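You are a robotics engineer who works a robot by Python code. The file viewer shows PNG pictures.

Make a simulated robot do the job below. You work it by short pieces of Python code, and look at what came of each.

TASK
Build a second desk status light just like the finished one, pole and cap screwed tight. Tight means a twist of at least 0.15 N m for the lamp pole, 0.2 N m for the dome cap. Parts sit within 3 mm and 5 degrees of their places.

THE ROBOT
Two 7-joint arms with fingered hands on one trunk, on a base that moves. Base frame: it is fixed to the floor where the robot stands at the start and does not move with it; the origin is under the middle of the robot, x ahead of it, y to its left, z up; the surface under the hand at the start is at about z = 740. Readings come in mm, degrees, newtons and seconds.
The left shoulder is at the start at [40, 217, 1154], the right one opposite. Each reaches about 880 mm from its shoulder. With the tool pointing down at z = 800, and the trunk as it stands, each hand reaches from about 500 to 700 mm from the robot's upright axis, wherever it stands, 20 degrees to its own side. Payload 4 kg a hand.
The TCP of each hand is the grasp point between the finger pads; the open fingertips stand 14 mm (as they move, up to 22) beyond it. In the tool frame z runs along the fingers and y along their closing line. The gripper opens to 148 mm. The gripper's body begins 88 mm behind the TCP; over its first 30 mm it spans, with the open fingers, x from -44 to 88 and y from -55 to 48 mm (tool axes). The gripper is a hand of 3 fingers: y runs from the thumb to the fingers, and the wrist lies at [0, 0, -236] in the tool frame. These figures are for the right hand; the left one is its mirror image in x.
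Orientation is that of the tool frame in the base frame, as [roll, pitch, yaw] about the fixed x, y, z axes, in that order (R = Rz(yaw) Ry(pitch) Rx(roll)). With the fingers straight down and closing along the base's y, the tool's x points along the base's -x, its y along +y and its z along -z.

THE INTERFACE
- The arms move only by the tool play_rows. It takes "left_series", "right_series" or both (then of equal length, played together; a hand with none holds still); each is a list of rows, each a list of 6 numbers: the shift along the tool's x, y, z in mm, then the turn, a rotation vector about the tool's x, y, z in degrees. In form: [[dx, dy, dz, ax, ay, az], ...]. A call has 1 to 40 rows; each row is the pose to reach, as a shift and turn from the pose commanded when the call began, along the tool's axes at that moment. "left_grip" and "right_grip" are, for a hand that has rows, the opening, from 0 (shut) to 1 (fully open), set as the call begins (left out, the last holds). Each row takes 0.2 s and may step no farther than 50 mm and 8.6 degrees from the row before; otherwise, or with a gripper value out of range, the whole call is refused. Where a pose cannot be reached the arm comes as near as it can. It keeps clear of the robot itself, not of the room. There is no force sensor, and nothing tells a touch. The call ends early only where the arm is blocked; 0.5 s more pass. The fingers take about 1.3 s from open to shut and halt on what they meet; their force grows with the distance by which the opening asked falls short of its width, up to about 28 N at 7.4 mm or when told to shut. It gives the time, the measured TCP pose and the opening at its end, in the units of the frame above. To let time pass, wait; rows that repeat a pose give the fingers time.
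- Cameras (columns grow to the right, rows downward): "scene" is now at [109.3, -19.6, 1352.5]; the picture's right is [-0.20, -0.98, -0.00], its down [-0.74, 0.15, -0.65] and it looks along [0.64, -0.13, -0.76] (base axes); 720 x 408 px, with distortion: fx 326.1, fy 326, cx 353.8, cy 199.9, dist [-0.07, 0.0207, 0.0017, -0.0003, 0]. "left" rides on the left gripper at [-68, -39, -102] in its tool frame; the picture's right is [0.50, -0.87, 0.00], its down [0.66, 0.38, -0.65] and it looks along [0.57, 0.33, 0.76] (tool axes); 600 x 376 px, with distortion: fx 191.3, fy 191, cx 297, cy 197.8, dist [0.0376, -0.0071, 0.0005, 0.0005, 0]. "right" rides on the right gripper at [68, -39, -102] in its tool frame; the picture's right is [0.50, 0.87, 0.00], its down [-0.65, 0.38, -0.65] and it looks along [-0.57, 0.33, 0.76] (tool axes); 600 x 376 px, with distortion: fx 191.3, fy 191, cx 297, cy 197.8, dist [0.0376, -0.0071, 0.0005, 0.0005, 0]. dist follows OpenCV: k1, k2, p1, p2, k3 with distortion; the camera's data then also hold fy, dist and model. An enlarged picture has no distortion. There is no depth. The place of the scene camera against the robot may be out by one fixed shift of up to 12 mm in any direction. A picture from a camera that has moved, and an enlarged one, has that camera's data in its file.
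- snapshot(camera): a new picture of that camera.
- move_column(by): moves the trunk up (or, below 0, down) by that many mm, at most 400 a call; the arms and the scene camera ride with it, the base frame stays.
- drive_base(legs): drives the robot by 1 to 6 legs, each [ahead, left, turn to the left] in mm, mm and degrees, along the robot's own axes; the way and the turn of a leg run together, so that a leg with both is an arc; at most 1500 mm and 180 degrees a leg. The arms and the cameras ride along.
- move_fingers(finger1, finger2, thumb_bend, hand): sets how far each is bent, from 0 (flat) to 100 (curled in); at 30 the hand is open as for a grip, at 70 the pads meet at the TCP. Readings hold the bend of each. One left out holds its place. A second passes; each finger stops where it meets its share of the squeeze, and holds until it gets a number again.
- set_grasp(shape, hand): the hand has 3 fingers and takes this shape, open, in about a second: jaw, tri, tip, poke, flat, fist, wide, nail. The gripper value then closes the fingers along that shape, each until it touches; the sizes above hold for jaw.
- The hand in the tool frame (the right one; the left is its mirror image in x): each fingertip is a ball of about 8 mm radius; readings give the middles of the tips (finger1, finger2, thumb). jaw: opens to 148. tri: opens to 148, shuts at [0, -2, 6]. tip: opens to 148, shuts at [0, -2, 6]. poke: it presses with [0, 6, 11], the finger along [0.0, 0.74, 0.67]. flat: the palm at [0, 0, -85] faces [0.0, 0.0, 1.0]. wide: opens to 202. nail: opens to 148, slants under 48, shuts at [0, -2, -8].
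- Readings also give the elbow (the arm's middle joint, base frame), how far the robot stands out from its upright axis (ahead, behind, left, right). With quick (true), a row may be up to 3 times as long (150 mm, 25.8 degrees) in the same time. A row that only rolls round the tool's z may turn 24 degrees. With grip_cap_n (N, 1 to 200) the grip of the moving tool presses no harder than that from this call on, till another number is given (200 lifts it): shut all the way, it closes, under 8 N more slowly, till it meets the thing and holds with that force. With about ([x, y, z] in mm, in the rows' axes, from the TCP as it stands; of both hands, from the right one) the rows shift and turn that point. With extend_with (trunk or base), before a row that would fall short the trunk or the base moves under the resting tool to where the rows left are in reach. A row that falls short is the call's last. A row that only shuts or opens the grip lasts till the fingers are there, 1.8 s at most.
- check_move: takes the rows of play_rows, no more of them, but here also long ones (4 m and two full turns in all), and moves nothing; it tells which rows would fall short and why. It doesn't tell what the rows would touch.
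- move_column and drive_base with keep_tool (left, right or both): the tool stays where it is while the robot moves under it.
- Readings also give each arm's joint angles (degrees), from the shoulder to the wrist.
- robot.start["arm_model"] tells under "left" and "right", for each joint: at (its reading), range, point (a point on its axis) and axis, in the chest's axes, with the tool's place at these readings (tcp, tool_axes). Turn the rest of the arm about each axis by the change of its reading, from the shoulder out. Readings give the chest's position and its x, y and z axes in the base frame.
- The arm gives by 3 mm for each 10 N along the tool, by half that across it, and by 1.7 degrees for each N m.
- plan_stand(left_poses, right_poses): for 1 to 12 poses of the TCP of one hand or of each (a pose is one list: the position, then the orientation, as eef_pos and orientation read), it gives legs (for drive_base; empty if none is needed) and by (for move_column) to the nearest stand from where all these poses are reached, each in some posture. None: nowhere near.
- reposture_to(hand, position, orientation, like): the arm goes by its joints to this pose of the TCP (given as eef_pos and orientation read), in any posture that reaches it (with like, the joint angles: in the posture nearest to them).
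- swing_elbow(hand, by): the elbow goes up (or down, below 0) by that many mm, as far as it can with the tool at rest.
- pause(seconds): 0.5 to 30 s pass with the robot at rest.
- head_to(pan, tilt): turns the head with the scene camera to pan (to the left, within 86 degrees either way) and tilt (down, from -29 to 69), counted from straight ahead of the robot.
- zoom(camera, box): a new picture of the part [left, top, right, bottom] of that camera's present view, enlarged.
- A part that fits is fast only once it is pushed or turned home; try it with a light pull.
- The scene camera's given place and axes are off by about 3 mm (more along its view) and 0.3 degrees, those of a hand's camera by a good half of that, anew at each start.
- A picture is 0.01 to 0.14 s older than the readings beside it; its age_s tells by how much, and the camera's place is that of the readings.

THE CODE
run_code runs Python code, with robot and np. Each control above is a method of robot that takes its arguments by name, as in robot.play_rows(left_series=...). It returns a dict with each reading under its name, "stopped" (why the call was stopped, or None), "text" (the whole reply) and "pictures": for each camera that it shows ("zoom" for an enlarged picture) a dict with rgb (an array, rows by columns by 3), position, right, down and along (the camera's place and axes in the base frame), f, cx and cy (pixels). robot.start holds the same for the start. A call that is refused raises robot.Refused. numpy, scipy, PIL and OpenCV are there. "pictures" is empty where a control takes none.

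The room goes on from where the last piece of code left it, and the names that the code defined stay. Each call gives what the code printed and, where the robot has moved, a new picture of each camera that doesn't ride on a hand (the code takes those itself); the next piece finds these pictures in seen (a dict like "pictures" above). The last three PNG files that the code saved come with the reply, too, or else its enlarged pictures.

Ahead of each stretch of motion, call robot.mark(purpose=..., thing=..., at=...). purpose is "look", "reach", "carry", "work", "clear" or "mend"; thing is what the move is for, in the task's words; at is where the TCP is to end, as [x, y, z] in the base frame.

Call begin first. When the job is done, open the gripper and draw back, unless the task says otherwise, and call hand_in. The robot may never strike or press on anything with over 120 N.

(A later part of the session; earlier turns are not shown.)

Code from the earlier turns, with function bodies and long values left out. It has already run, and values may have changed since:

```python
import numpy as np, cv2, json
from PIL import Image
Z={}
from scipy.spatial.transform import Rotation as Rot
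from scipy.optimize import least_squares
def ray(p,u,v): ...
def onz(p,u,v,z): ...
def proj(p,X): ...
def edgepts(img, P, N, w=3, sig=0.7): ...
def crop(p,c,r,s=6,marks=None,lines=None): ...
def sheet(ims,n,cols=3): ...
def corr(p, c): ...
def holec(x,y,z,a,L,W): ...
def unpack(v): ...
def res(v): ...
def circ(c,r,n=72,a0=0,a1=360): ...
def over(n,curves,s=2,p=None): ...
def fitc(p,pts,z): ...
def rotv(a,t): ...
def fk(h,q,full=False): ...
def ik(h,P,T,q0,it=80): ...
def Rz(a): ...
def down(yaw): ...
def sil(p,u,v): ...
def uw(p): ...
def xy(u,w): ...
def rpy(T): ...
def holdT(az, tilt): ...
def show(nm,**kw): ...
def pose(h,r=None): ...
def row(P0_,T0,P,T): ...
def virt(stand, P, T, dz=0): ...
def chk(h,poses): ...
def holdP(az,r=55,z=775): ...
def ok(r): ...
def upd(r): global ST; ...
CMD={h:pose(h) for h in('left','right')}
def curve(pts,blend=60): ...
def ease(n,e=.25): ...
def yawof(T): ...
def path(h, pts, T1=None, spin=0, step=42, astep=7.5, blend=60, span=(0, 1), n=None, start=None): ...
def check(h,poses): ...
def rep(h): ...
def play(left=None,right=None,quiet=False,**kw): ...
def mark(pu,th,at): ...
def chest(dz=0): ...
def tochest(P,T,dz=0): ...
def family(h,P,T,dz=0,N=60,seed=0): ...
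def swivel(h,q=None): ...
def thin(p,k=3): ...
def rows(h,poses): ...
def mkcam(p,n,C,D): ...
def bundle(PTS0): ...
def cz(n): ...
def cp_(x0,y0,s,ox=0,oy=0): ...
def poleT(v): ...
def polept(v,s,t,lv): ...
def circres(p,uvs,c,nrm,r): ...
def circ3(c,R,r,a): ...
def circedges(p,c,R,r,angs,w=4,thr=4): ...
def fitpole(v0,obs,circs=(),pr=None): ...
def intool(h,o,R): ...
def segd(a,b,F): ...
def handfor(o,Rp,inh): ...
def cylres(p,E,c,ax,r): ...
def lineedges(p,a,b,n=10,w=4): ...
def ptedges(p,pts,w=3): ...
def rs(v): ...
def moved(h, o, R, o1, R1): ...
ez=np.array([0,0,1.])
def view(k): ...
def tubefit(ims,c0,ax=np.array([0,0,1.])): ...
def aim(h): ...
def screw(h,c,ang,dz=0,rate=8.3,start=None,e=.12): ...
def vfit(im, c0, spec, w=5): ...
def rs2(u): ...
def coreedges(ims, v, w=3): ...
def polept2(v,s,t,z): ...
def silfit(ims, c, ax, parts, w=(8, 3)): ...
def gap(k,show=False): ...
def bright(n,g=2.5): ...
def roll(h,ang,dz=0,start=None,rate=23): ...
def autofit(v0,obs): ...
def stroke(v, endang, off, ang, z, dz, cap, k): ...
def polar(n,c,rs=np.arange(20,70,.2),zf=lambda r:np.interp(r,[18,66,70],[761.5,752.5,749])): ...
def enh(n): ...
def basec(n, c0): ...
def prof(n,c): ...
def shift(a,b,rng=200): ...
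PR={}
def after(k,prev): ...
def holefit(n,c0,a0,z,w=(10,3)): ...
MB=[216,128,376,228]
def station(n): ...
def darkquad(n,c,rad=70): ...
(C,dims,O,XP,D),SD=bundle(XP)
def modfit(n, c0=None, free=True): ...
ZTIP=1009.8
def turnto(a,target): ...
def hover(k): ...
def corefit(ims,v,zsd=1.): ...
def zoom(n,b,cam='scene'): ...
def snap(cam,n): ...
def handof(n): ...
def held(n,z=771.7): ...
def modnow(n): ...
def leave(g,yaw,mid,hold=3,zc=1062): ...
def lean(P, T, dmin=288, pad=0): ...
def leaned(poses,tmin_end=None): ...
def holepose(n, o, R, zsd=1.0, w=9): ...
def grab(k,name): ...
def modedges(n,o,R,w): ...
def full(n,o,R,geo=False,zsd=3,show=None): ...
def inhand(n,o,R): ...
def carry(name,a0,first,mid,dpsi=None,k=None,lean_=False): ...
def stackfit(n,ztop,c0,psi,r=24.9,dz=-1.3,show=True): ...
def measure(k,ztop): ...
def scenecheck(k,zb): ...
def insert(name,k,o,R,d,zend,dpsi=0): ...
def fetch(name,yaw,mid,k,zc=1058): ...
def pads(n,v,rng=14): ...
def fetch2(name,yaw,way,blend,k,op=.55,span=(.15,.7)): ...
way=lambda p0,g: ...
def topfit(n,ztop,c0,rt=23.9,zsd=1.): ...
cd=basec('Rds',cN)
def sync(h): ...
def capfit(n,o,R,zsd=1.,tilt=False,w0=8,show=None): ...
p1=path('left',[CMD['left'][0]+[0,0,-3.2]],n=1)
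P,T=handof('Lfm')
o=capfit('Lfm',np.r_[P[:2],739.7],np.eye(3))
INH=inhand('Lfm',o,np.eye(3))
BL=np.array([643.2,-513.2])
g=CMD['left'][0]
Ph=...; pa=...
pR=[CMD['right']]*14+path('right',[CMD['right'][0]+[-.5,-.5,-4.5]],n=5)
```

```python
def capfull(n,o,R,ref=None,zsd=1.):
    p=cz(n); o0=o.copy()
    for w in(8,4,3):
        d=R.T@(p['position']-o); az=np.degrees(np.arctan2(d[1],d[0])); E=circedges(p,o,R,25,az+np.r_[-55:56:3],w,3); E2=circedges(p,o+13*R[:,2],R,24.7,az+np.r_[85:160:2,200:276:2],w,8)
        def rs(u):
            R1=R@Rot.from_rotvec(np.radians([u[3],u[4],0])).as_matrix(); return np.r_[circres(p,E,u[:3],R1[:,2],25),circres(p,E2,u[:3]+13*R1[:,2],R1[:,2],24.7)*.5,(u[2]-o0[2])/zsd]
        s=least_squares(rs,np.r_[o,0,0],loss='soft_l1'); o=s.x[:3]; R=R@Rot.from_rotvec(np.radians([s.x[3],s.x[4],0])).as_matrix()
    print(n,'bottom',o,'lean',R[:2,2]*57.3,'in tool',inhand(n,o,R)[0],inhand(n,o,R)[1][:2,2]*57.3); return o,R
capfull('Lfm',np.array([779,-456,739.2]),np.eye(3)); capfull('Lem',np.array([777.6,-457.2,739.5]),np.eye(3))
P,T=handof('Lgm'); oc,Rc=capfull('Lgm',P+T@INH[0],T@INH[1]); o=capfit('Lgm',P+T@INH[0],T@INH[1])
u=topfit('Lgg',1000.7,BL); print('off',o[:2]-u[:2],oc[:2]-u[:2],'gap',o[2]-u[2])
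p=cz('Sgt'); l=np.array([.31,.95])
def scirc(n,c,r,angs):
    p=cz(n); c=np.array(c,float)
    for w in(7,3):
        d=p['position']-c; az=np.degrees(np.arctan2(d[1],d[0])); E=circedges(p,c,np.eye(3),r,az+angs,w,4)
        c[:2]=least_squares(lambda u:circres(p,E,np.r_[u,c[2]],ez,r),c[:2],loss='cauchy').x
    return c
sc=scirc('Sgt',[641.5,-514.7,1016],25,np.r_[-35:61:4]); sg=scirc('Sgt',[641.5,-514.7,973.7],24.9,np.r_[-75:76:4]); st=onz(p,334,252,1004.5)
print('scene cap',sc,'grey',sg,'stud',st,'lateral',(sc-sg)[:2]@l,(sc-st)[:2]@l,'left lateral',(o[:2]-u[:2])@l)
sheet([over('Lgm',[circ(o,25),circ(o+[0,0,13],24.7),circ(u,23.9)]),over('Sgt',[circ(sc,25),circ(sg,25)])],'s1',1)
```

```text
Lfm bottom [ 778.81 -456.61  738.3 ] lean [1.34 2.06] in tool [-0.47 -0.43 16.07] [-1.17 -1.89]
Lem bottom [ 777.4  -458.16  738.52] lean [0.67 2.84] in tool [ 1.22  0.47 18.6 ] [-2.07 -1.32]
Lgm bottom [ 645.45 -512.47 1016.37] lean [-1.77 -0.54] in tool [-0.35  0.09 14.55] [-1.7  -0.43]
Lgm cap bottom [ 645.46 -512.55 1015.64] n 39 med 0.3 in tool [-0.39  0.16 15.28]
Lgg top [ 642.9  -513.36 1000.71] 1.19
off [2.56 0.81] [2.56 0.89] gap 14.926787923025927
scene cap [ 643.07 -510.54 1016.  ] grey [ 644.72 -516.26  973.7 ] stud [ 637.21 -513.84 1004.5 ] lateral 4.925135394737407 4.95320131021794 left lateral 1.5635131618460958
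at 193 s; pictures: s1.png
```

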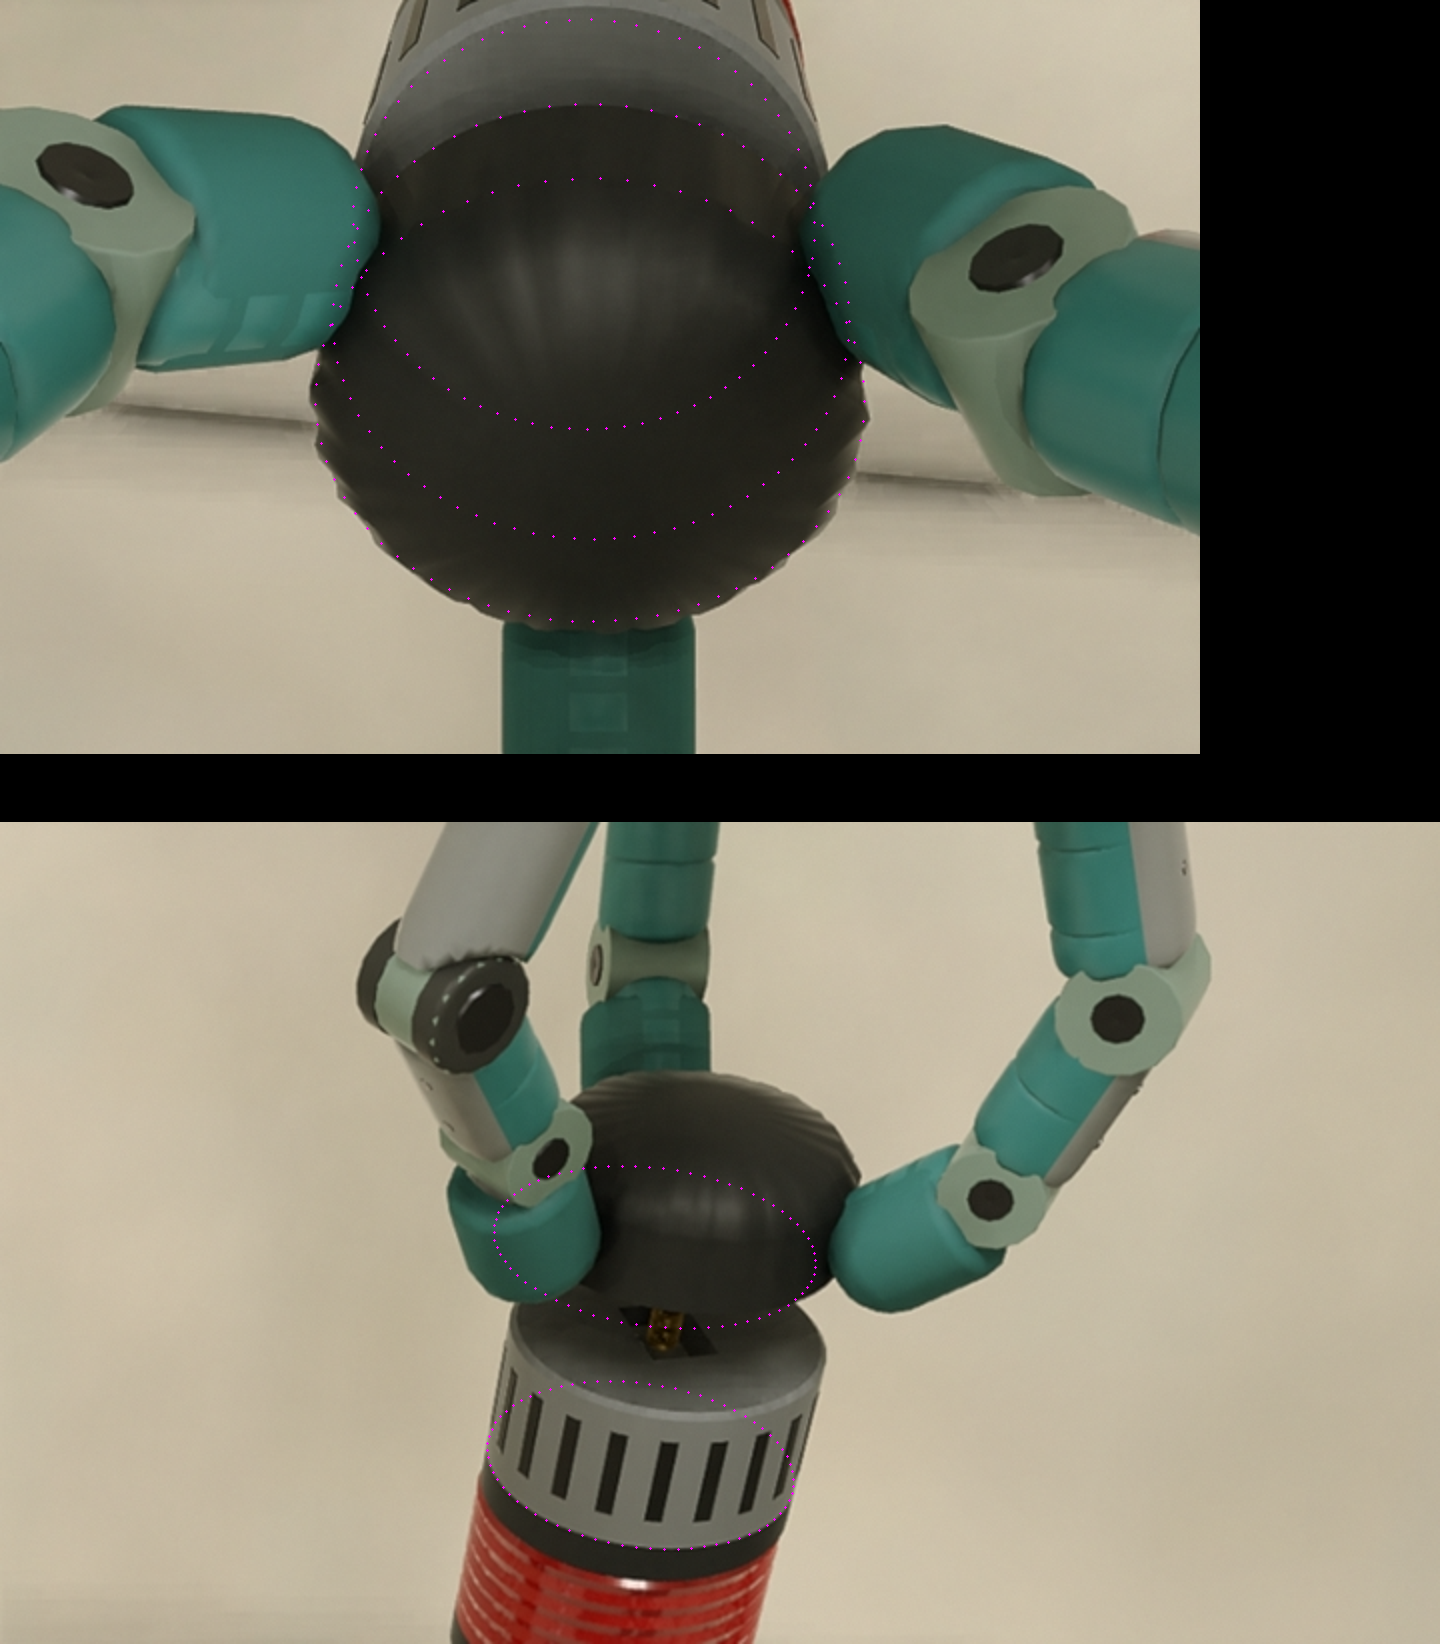

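```python
p=cz('Lam'); og,Rg,_=holepose('Lam',np.r_[O['grey'][:2],771.5],Rz(80.6))
Ein=ptedges(Z['Lam'],[(175,158),(205,135),(245,120),(285,116),(325,120),(365,137),(395,160)],3); Eg=ptedges(Z['Lam'],[(205,64),(235,47),(262,40),(290,38),(320,42),(345,50),(375,68)],3)
rin=least_squares(lambda r:circres(p,Ein,og,ez,r[0]),[24]); rg=least_squares(lambda r:circres(p,Eg,og-[0,0,27],ez,r[0]),[24]); print(rin.x,rin.fun,rg.x,rg.fun)
p=cz('Lgg'); Ein=ptedges(Z['Lgg'],[(135,322),(165,287),(205,260),(250,245),(292,241),(335,246),(380,262),(420,290),(450,325)],5); Eg=ptedges(Z['Lgg'],[(175,205),(210,180),(250,166),(295,161),(340,166),(380,181),(415,207)],4)
s=least_squares(lambda u:np.r_[circres(p,Ein,u,ez,rin.x[0]),circres(p,Eg,u-[0,0,27],ez,rg.x[0]),(u[2]-1000.7)*1.5],[*BL,1000.7],loss='soft_l1'); u=s.x; print('grey top',u,s.fun)
print('off',o[:2]-u[:2],'gap',o[2]-u[2],'lateral',(o[:2]-u[:2])@l)
p=cz('Sgt'); Ec=ptedges(Z['Sgt'],[(296,233),(310,240),(330,244),(355,246),(380,243),(400,238),(413,231)],3); Eg=ptedges(Z['Sgt'],[(250,338),(265,350),(295,360),(330,364),(360,361),(385,350)],3)
s=least_squares(lambda v:np.r_[circres(p,Ec,np.r_[v[:2],o[2]],ez,25),circres(p,Eg,np.r_[v[2:],u[2]-27],ez,rg.x[0])],[*BL,*BL],loss='soft_l1'); print(s.x,s.fun,'scene off',s.x[:2]-s.x[2:],(s.x[:2]-s.x[2:])@l)
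sheet([over('Lgg',[circ(u,rin.x[0]),circ(u-[0,0,27],rg.x[0])]),over('Sgt',[circ((*s.x[:2],o[2]),25),circ((*s.x[2:],u[2]-27),25),circ((*s.x[2:],u[2]),24)])],'s1',1)
```

```text
Lam top [448.64 135.56 771.38] turn 80.59 res 0.12
[23.74] [ 0.22 -2.5   0.3   0.38  0.41  0.55  0.62] [23.98] [ 0.8  -0.15 -0.55 -0.44 -0.47 -0.12  0.98]
grey top [ 640.89 -512.63 1002.22] [-0.17 -0.51 -0.37 -0.46 -0.13 -0.67 -0.22 -0.71 -0.1   1.74  1.02  0.19  0.11  0.12  1.03  1.69  2.28]
off [4.58 0.08] gap 13.416804073419826 lateral 1.49098041539812
[ 647.28 -515.6   641.27 -514.55] [-1.52  2.45  1.94 -1.3  -0.72  0.02  0.51  0.86  1.01 -1.53 -1.03  0.29  1.85] scene off [ 6.02 -1.06] 0.8629868135767516
at 193 s; pictures: s1.png
```

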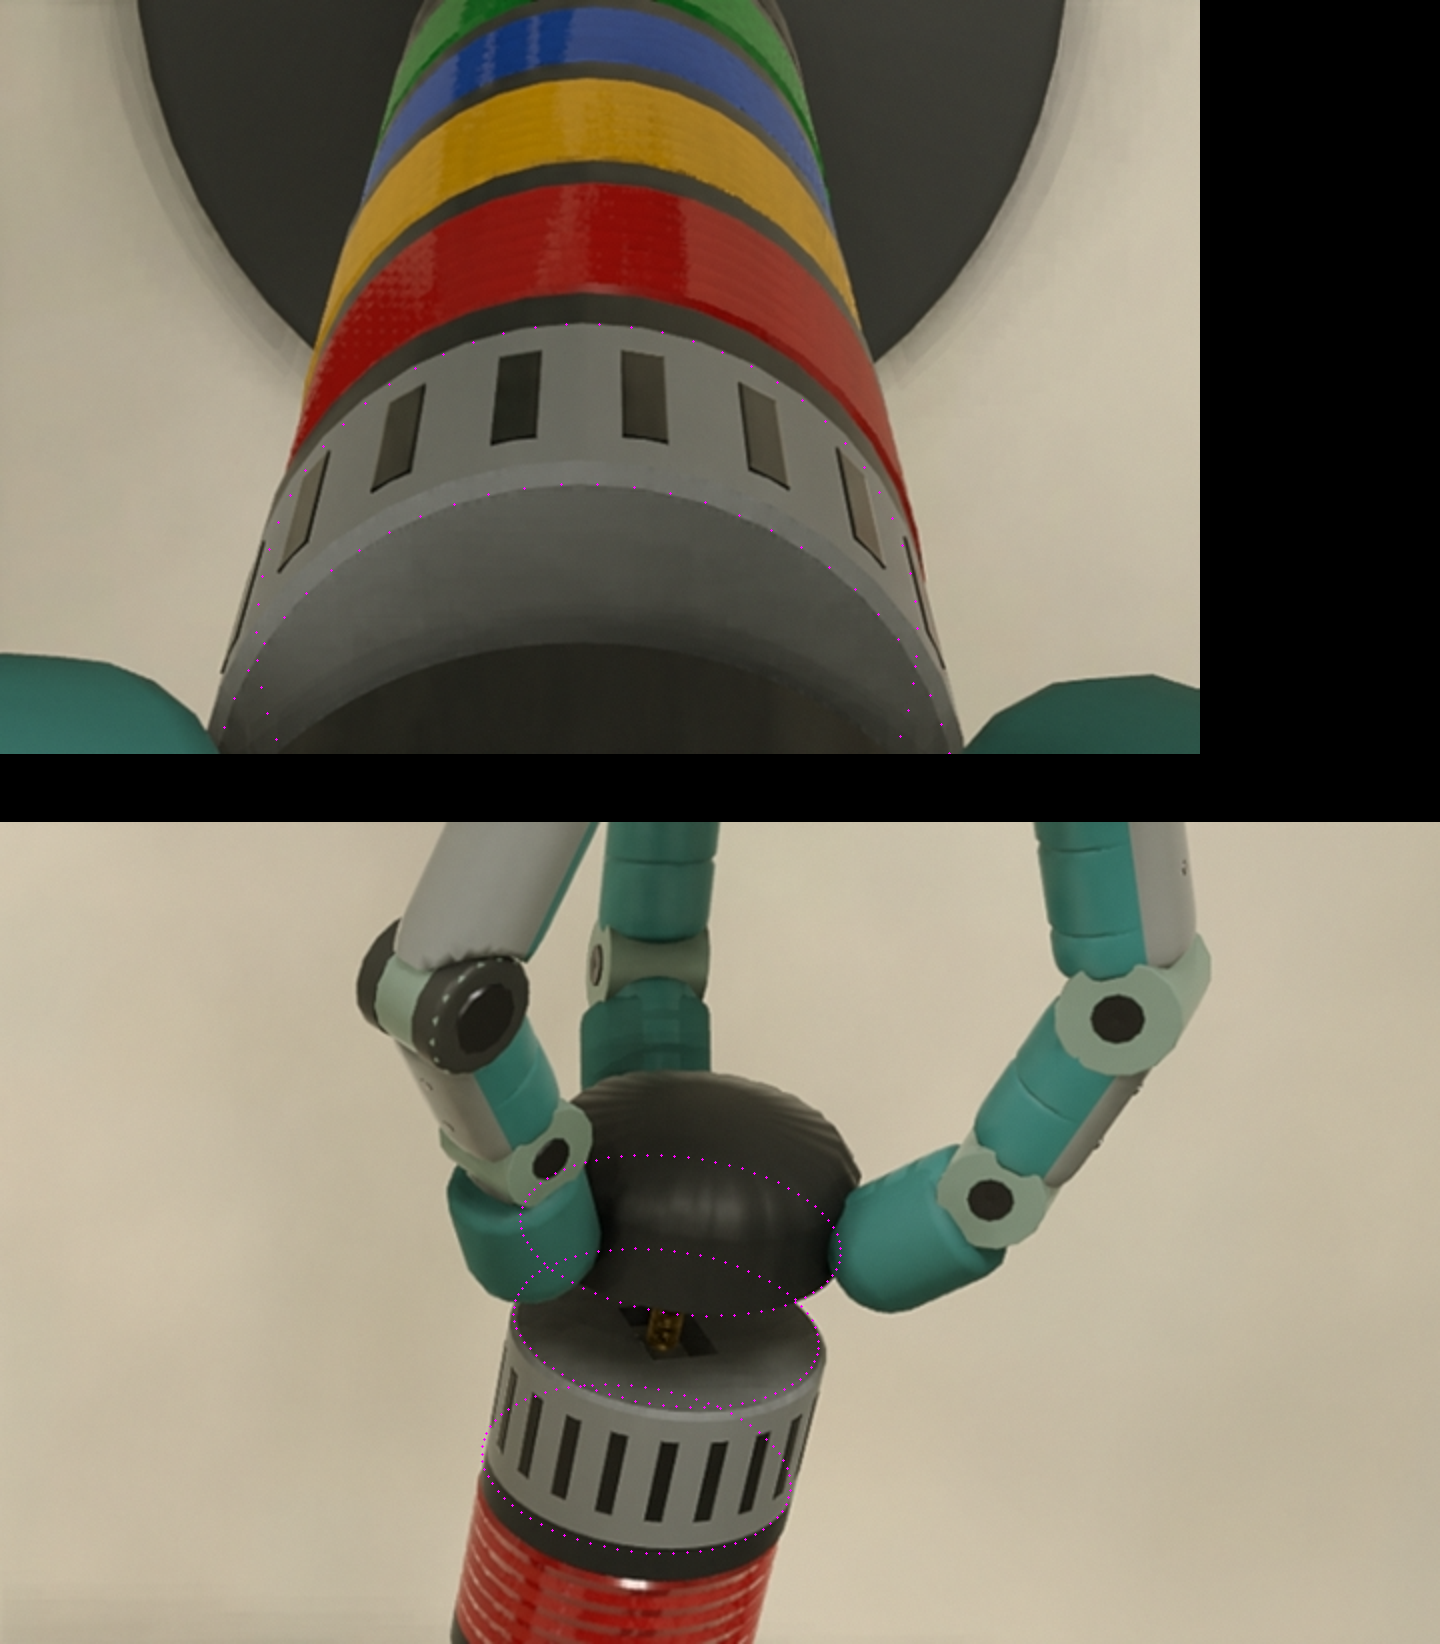

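```python
zoom('Lgh',[246,112,346,175],'left')
sheet([crop(Z['Sgt'],(338,250),90,5),Image.fromarray(Z['Lgh']['rgb'])],'s1',2)
```

```text
at 193 s; pictures: s1.png
```

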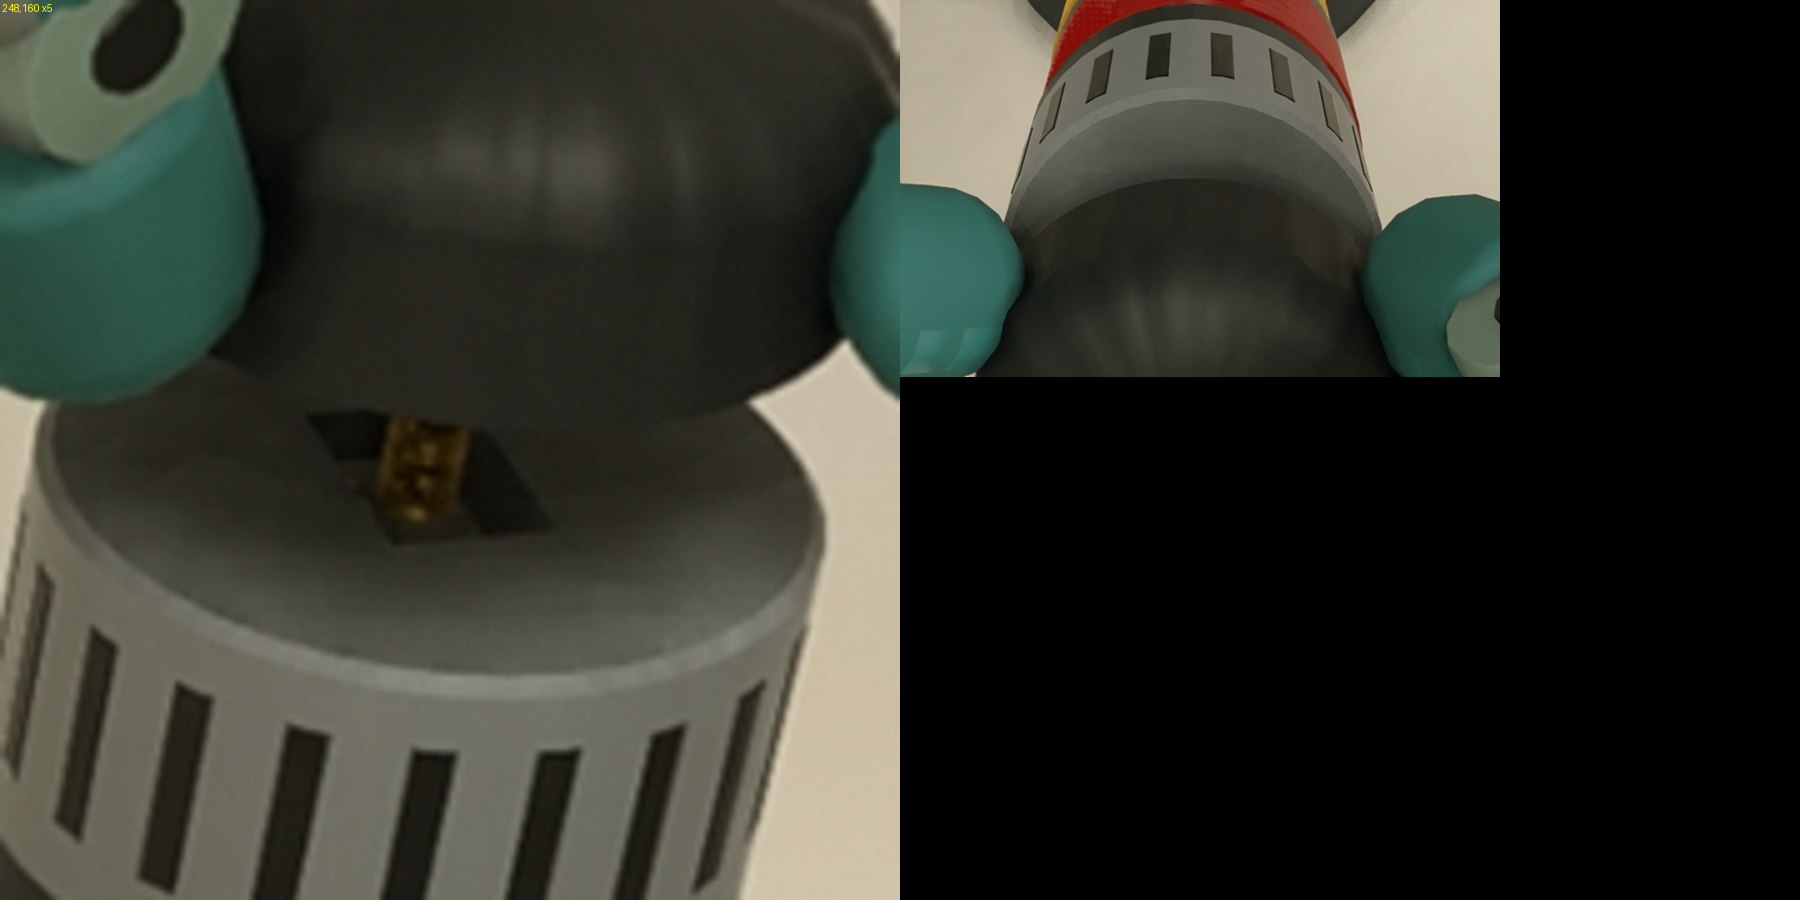

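```python
a=cp_(248,160,5)
Sc=np.array([a(215,350),a(260,375),a(390,413),a(470,425),a(680,418),a(750,400),a(800,375),a(838,347)]); Sc[5:]=ptedges(Z['Sgt'],Sc[5:],2)
Sg=ptedges(Z['Sgt'],[a(85,525),a(150,580),a(230,625),a(330,658),a(430,673),a(530,676),a(630,665),a(720,637),a(780,598)],2)
p=cz('Lgh'); d=p['position']-o; az=np.degrees(np.arctan2(d[1],d[0]))
Lc_=circedges(p,o,np.eye(3),25,az+np.r_[-52:53:4],4,2); Lg_=circedges(p,u,np.eye(3),23.8,az+np.r_[-60:61:4],4,1)
def rs(v):
    gl=v[:3]; gs=np.r_[v[3:5],v[2]]; d=v[5:8]
    return np.r_[circres(cz('Lgh'),Lc_,gl+d,ez,25),circres(cz('Lgh'),Lg_,gl,ez,23.8),circres(cz('Sgt'),Sc,gs+d,ez,25)*1.5,circres(cz('Sgt'),Sg,gs,ez,23.8)*1.5,(v[2]-1001)*2]
s=least_squares(rs,[*u,641,-514.5,4,0,14],loss='soft_l1'); print(s.x,np.abs(s.fun).max(),np.sqrt(np.diag(np.linalg.inv(s.jac.T@s.jac))))
```

```text
[ 641.29 -512.62 1001.45  640.8  -515.14    3.11    0.17   16.68] 2.9854034349593896 [0.17 0.04 0.48 0.74 0.29 0.1  0.08 0.16]
at 193 s; pictures: none, as the robot has not moved
```

```python
p0,T0=CMD['left']; P1=p0+[-3.4,-.4,-4]; P2=P1+[0,0,-7.5]
mark('carry','dome cap',P2)
play(left=path('left',[P1],n=3)+path('left',[P2],start=(P1,T0),n=4))
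def capview(k):
    zoom(f'L{k}h',[246,112,346,175],'left'); zoom(f'L{k}m',MB,'left'); zoom(f'S{k}t',[390,100,510,168])
    sheet([crop(Z[f'S{k}t'],(338,260),90,4),Image.fromarray(Z[f'L{k}h']['rgb']),Image.fromarray(Z[f'L{k}m']['rgb'])],'s1',3)
capview('h')
```

```text
["left joints allow a turn about the tool's z of: [330.0, -40.0]"]
left [ 641.9 -512.3 1019.5] [-180.0, -0.2, 29.7] err(base) [-0.97  0.76  1.  ] rot [ 0.13 -0.04  0.24] w 45.4 
  q [101.5, 46.0, -83.0, 72.5, -138.3, 136.2, 145.7] elbow [551.1, -260.9, 1176.6] tips [[-26.5, 14.5, 4.2], [25.8, 15.3, 4.8], [0.4, -27.4, 4.8]] chest z 1116.1 t 195.1
at 195 s; pictures: scene
```

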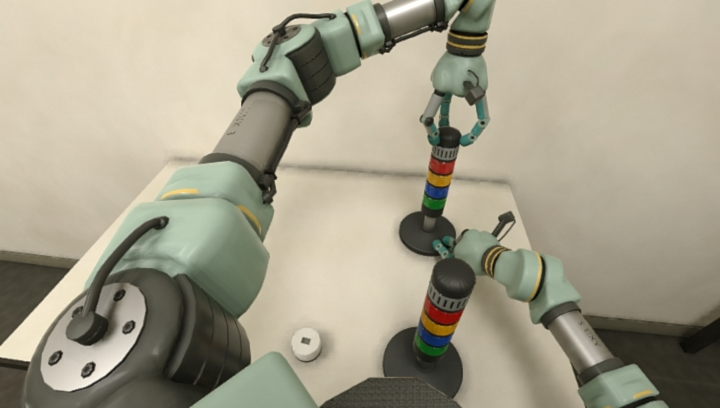

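```python
sheet([crop(Z['Sht'],(338,260),90,4),Image.fromarray(Z['Lhh']['rgb'])],'cap_h',2)
P,T=handof('Lhm'); o=capfit('Lhm',P+T@INH[0],T@INH[1])
```

```text
Lhm cap bottom [ 643.92 -513.94  998.23] n 43 med 0.27 in tool [ 0.83  1.07 21.16]
at 195 s; pictures: cap_h.png
```

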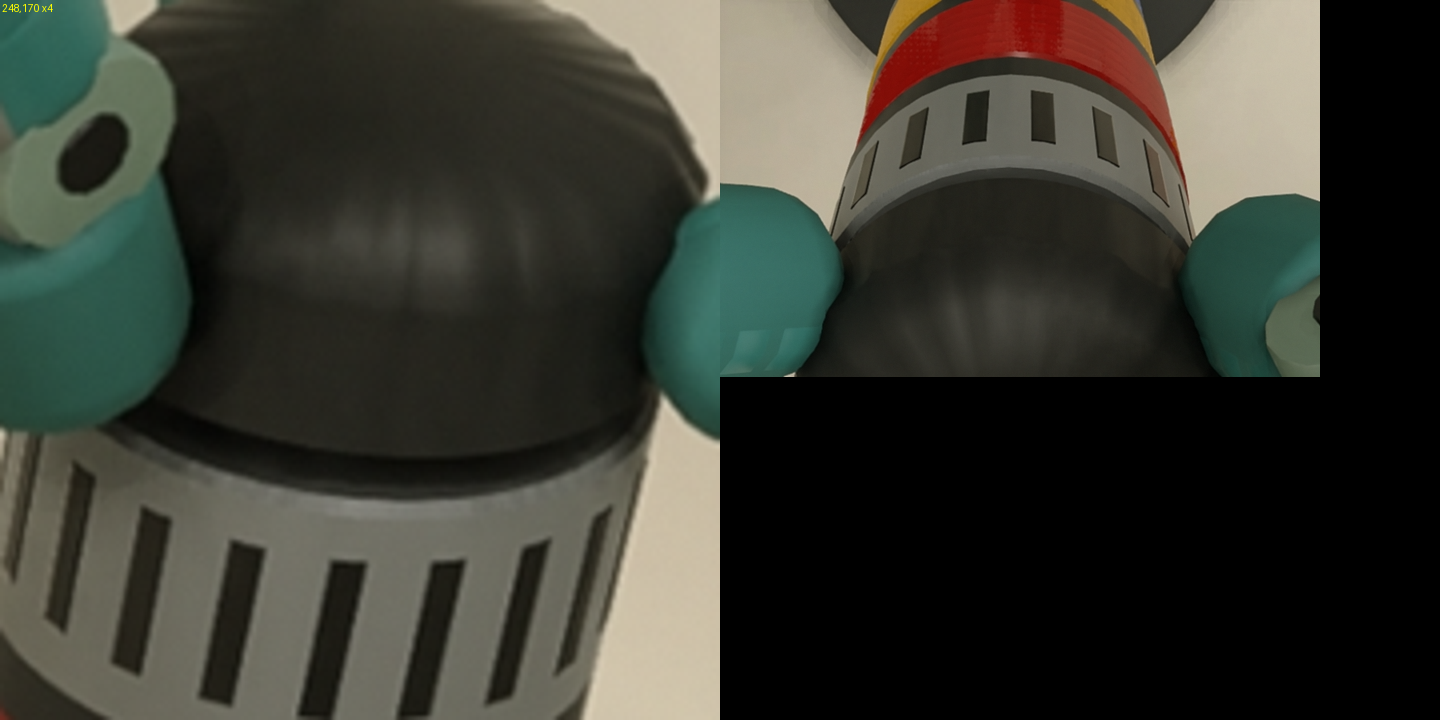

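```python
def troll(ang,dz=0,start=None,rate=22,e=.15):
    # ang: turn seen from above (negative = clockwise), about the tool's own z
    p,T=start or CMD['left']
    for n in range(1,200):
        s=ease(n,e)
        if np.max(np.diff(np.r_[0,s]))*abs(ang)<=rate: break
    return [(p+np.array([0,0,dz*t]),T@Rz(-ang*t)) for t in s]
zoom('Rhs',[190,80,330,168],'right'); ch=basec('Rhs',cd); PR['h']=prof('Rhs',ch)
p1=path('left',[CMD['left'][0]+[0,0,-3]],n=2); p2=troll(-160,-.5,start=p1[-1],rate=16)
mark('work','dome cap',p2[-1][0]); play(left=p1+p2,grip_cap_n=10)
def capview(k,prev=None):
    zoom(f'L{k}h',[246,112,346,175],'left'); zoom(f'L{k}m',MB,'left'); zoom(f'S{k}t',[390,100,510,168]); zoom(f'R{k}s',[190,80,330,168],'right')
    sheet([crop(Z[f'S{k}t'],(338,260),90,4),Image.fromarray(np.r_[Z[f'L{k}h']['rgb'],Z[f'L{k}m']['rgb']])],'cap_'+k,2)
    c=basec(f'R{k}s',ch); PR[k]=prof(f'R{k}s',c)
    if prev: print('base',c,'turned',shift(PR[prev],PR[k]))
capview('i','h')
```

```text
["left joints allow a turn about the tool's z of: [170.0, -200.0]"]
left [ 644.2 -514.2 1017.9] [-179.7, -0.2, -129.8] err(base) [ 1.33 -1.14  2.9 ] rot [ 0.1   0.38 -0.26] w 46.2 
  q [112.6, 45.7, -104.4, 72.5, -115.9, 118.7, -4.6] elbow [543.4, -252.6, 1213.3] tips [[-25.8, 15.8, 4.7], [26.1, 15.6, 5.1], [0.2, -29.7, 5.0]] chest z 1116.1 t 198.5
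base [ 645.86 -507.94] turned (np.float64(0.25), np.float64(0.58), np.float64(6.75), np.float64(0.35))
at 199 s; pictures: scene, cap_i.png
```

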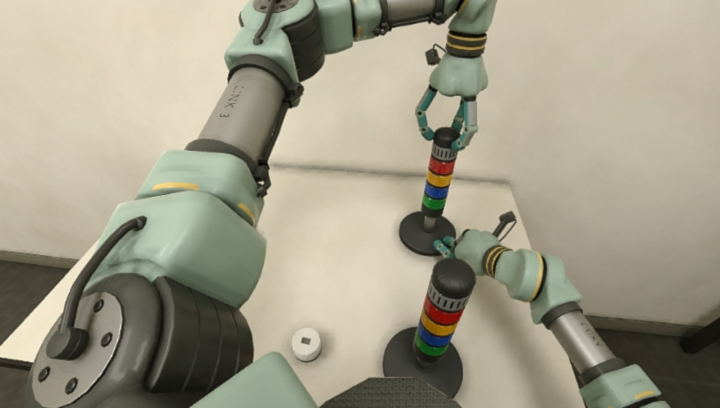

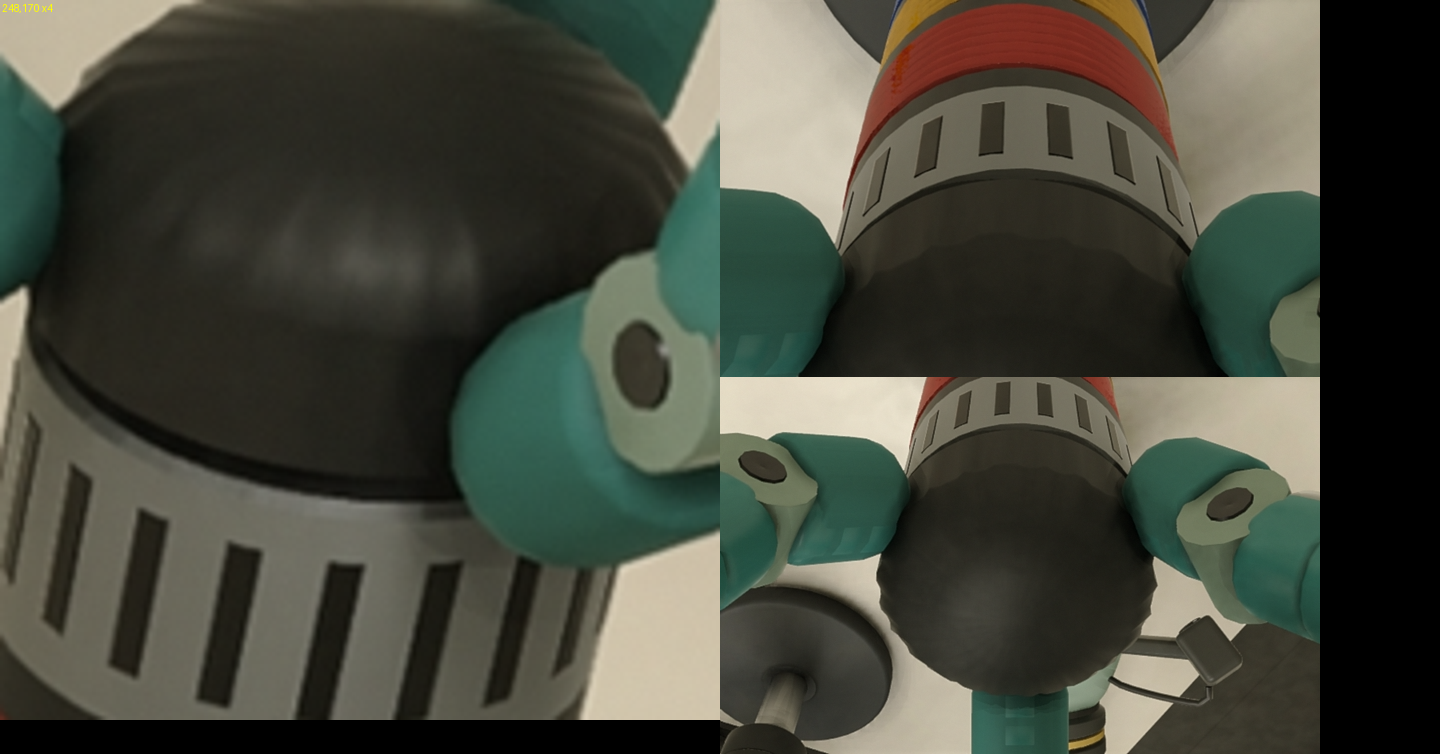

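```python
p2=troll(-155,-.5,rate=18); print(check('left',p2))
mark('work','dome cap',p2[-1][0]); play(left=p2); capview('j','i')
```

```text
every row is in reach
["left joints allow a turn about the tool's z of: [10.0, -350.0]"]
left [ 643.  -513.1 1016.2] [-180.0, -0.1, 75.1] err(base) [ 0.13 -0.04  1.7 ] rot [ 0.26  0.02 -0.16] w 46.0 
  q [119.2, 43.9, -117.4, 72.5, -104.2, 110.1, -157.1] elbow [530.6, -253.2, 1243.5] tips [[-26.2, 14.7, 5.1], [25.4, 14.9, 4.5], [0.2, -29.7, 5.0]] chest z 1116.1 t 201.2
base [ 645.86 -507.91] turned (np.float64(0.0), np.float64(0.68), np.float64(6.5), np.float64(0.39))
at 201 s; pictures: scene, cap_j.png
```

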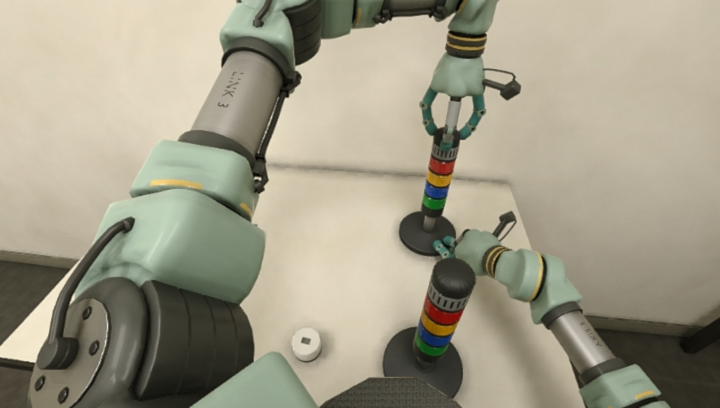

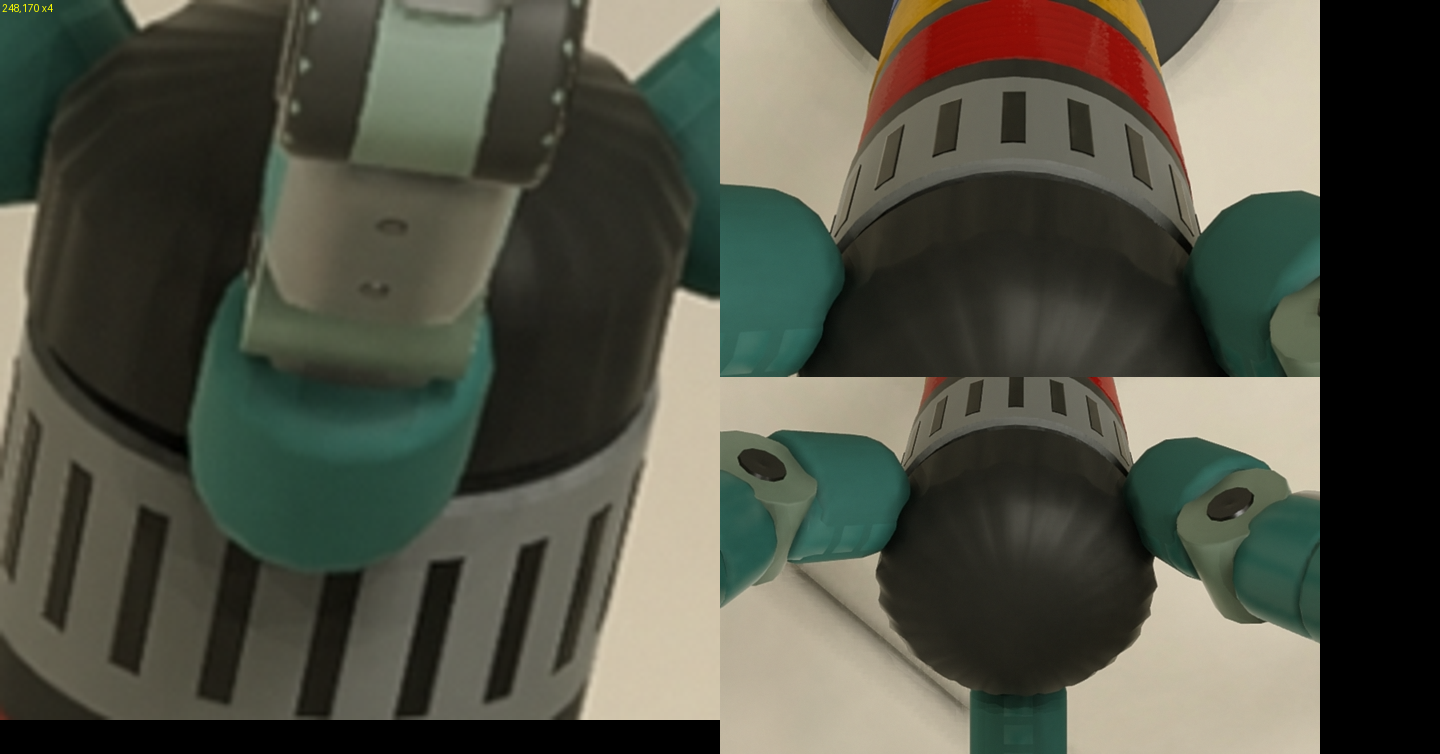

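```python
def capstroke(k,prev,back=305,fwd=305,z=1015.,dz=-2.2,cap=10,rate=20):
    p0,T0=CMD['left']; c=(np.r_[p0[:2],z],T0)
    pa=[(p0,T0),c]+troll(back,start=c,rate=23); c1=check('left',pa); print(c1)
    if not c1.startswith('every'): return
    mark('reach','dome cap',c[0]); play(left=pa,left_grip=.46)
    zoom(f'S{k}u',[390,100,510,168]); zoom(f'L{k}u',MB,'left')
    mark('work','dome cap',c[0]); play(left=[CMD['left']],left_grip=0,grip_cap_n=cap)
    zoom(f'L{k}v',MB,'left')
    play(left=troll(-fwd,dz,rate=rate)); capview(k,prev)
    sheet([crop(Z[f'S{k}u'],(338,260),90,4),Image.fromarray(np.r_[Z[f'L{k}u']['rgb'],Z[f'L{k}v']['rgb']])],'pre_'+k,2)
capstroke('k','j')
```

```text
every row is in reach
["left joints allow a turn about the tool's z of: [320.0, -50.0]"]
left [ 641.7 -513.  1016.3] [-180.0, -0.4, 19.9] err(base) [-1.17  0.06  1.3 ] rot [0.08 0.15 0.04] w 68.1 
  q [103.1, 46.3, -86.2, 73.0, -134.4, 133.0, 138.2] elbow [549.8, -254.8, 1180.4] tips [[-36.2, 21.8, 5.1], [35.5, 21.3, 5.6], [0.1, -41.6, 5.6]] chest z 1114.2 t 206.0
["left joints allow a turn about the tool's z of: [320.0, -50.0]"]
left [ 641.6 -513.9 1015.8] [-180.0, -0.4, 19.9] err(base) [-1.27 -0.84  0.8 ] rot [0.08 0.15 0.04] w 47.3 
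  q [103.0, 46.2, -86.2, 72.9, -134.4, 132.9, 138.2] elbow [552.5, -256.5, 1176.8] tips [[-24.8, 14.5, 5.9], [26.1, 15.4, 5.8], [0.1, -31.7, 4.9]] chest z 1114.2 t 207.7
["left joints allow a turn about the tool's z of: [10.0, -350.0]"]
left [ 644.  -513.8 1015.6] [180.0, 0.2, 75.2] err(base) [ 1.13 -0.74  2.8 ] rot [ 0.26 -0.28 -0.26] w 45.7 
  q [119.4, 43.8, -117.9, 72.6, -103.6, 109.4, -156.6] elbow [533.7, -251.8, 1241.4] tips [[-24.9, 14.2, 5.1], [24.6, 15.1, 5.5], [0.1, -31.7, 4.9]] chest z 1114.2 t 211.9
base [ 645.89 -507.79] turned (np.float64(0.0), np.float64(0.72), np.float64(-6.5), np.float64(0.29))
at 212 s; pictures: scene, cap_k.png, pre_k.png
```

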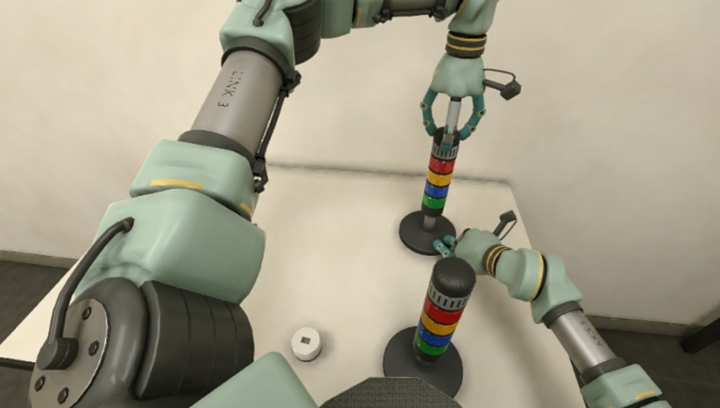

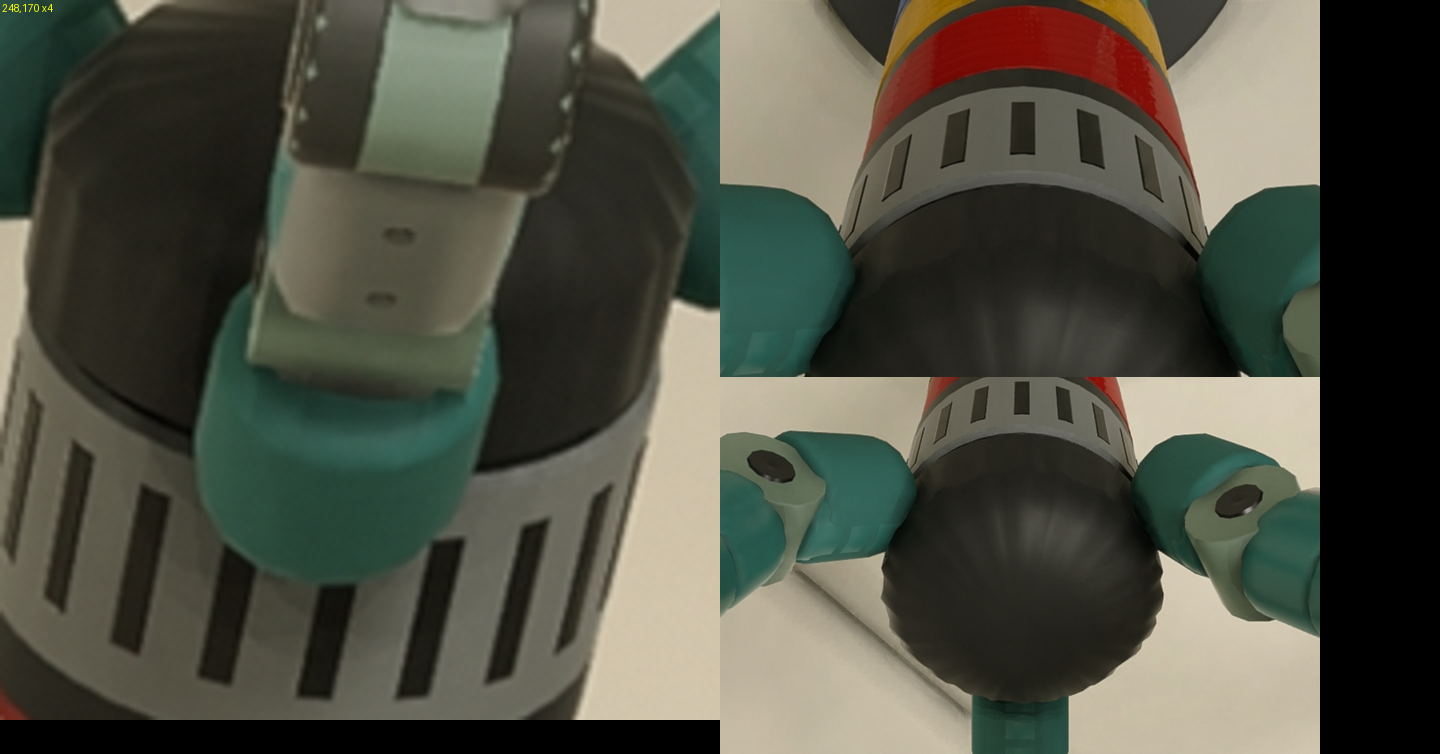

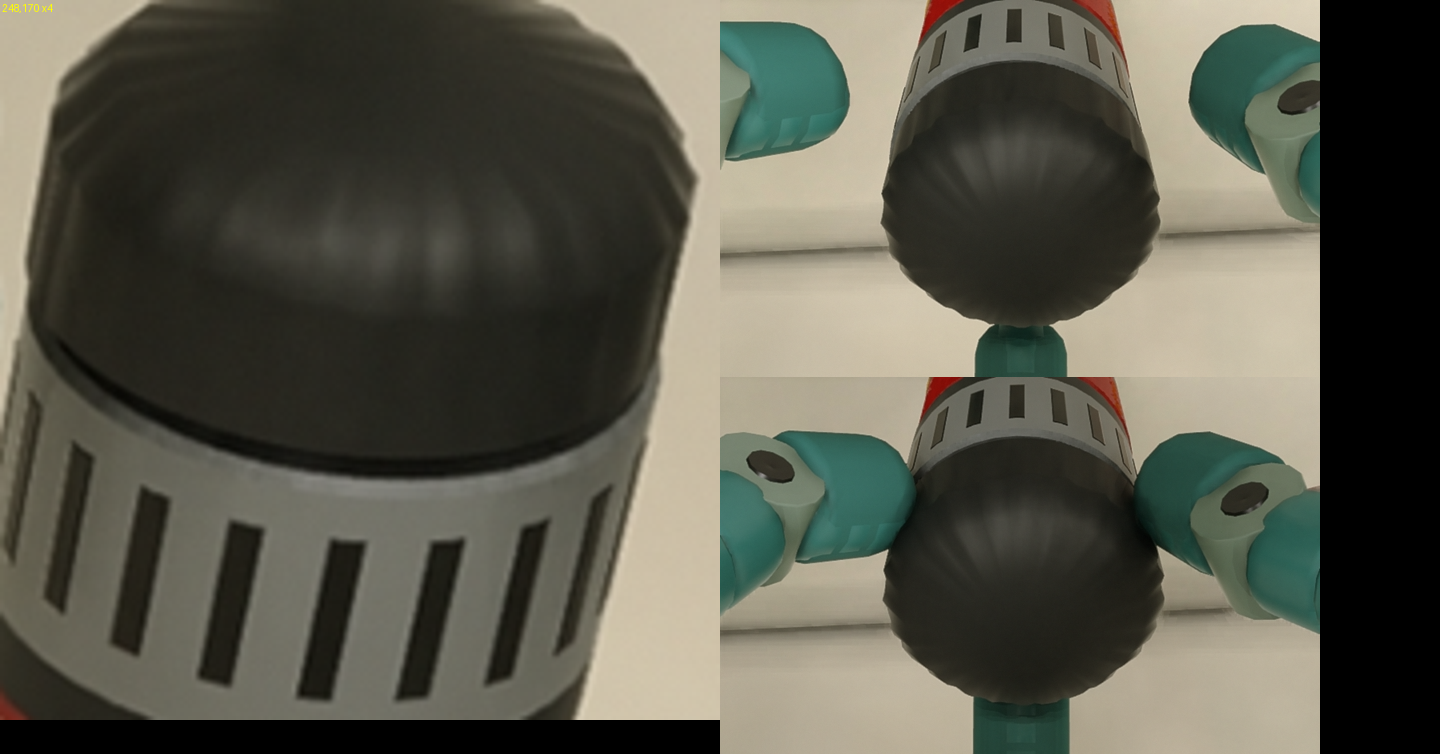

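```python
def ribphase(n):
    # phase of the cap's scalloped outline in the hand's frame
    p=cz(n); P,T=handof(n); o=P+T@np.array([.3,.3,2.]); R=T@np.diag([1,-1,-1.]); d=R.T@(p['position']-o); az=np.degrees(np.arctan2(d[1],d[0])); an=az+np.r_[95:165:1.,196:266:1.]
    Pp=proj(p,circ3(o,R,24.7,an)); c=proj(p,o)[0]; N=Pp-c; N/=np.linalg.norm(N,axis=1)[:,None]; E,_=edgepts(p['rgb'],Pp,N,12)
    X=[]
    for uv in E:
        r=ray(p,*uv); x=p['position']+r*((o-p['position'])@R[:,2])/(r@R[:,2]); X.append((R.T@(x-o))[:2])
    X=np.array(X); s=least_squares(lambda v:np.linalg.norm(X-v[:2],axis=1)-v[2],[0,0,25],loss='soft_l1',f_scale=.3); Y=X-s.x[:2]; th=np.arctan2(Y[:,1],Y[:,0]); rr=np.clip(s.fun,-.6,.6)
    sp={m:np.sum(rr*np.exp(1j*m*th))/len(th) for m in range(14,40)}; m=max(sp,key=lambda m:abs(sp[m])); return m,round(np.degrees(np.angle(sp[NR]))/NR,1),round(abs(sp[NR]),3)
NR=24
for n in['Lgm','Lhm','Lim','Ljm','Lkv','Lkm']: print(n,ribphase(n))
```

```text
Lgm (21, np.float64(4.4), np.float64(0.064))
Lhm (21, np.float64(4.6), np.float64(0.072))
Lim (21, np.float64(4.7), np.float64(0.065))
Ljm (21, np.float64(4.3), np.float64(0.078))
Lkv (21, np.float64(-1.6), np.float64(0.034))
Lkm (21, np.float64(0.6), np.float64(0.039))
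at 212 s; pictures: none, as the robot has not moved
```

```python
rep('left'); rep('right')
```

```text
left [ 644.  -513.8 1015.6] [180.0, 0.2, 75.2] err(base) [ 1.13 -0.74  2.8 ] rot [ 0.26 -0.28 -0.26] w 45.7 
  q [119.4, 43.8, -117.9, 72.6, -103.6, 109.4, -156.6] elbow [533.7, -251.8, 1241.4] tips [[-24.9, 14.2, 5.1], [24.6, 15.1, 5.5], [0.1, -31.7, 4.9]] chest z 1114.2 t 211.9
right [ 589.4 -542.1  783.6] [-121.6, -6.5, -63.6] err(base) [-0.17 -0.52  3.39] rot [-0.1  -0.05  0.09] w 0.0 
  q [56.2, -9.7, -72.3, 59.4, -126.8, 38.6, -33.5] elbow [125.8, -661.2, 920.9] tips [[8.0, 8.7, 13.8], [-14.6, 8.3, 14.8], [0.3, 33.8, -10.9]] chest z 1114.2 t 211.9
at 212 s; pictures: none, as the robot has not moved
```

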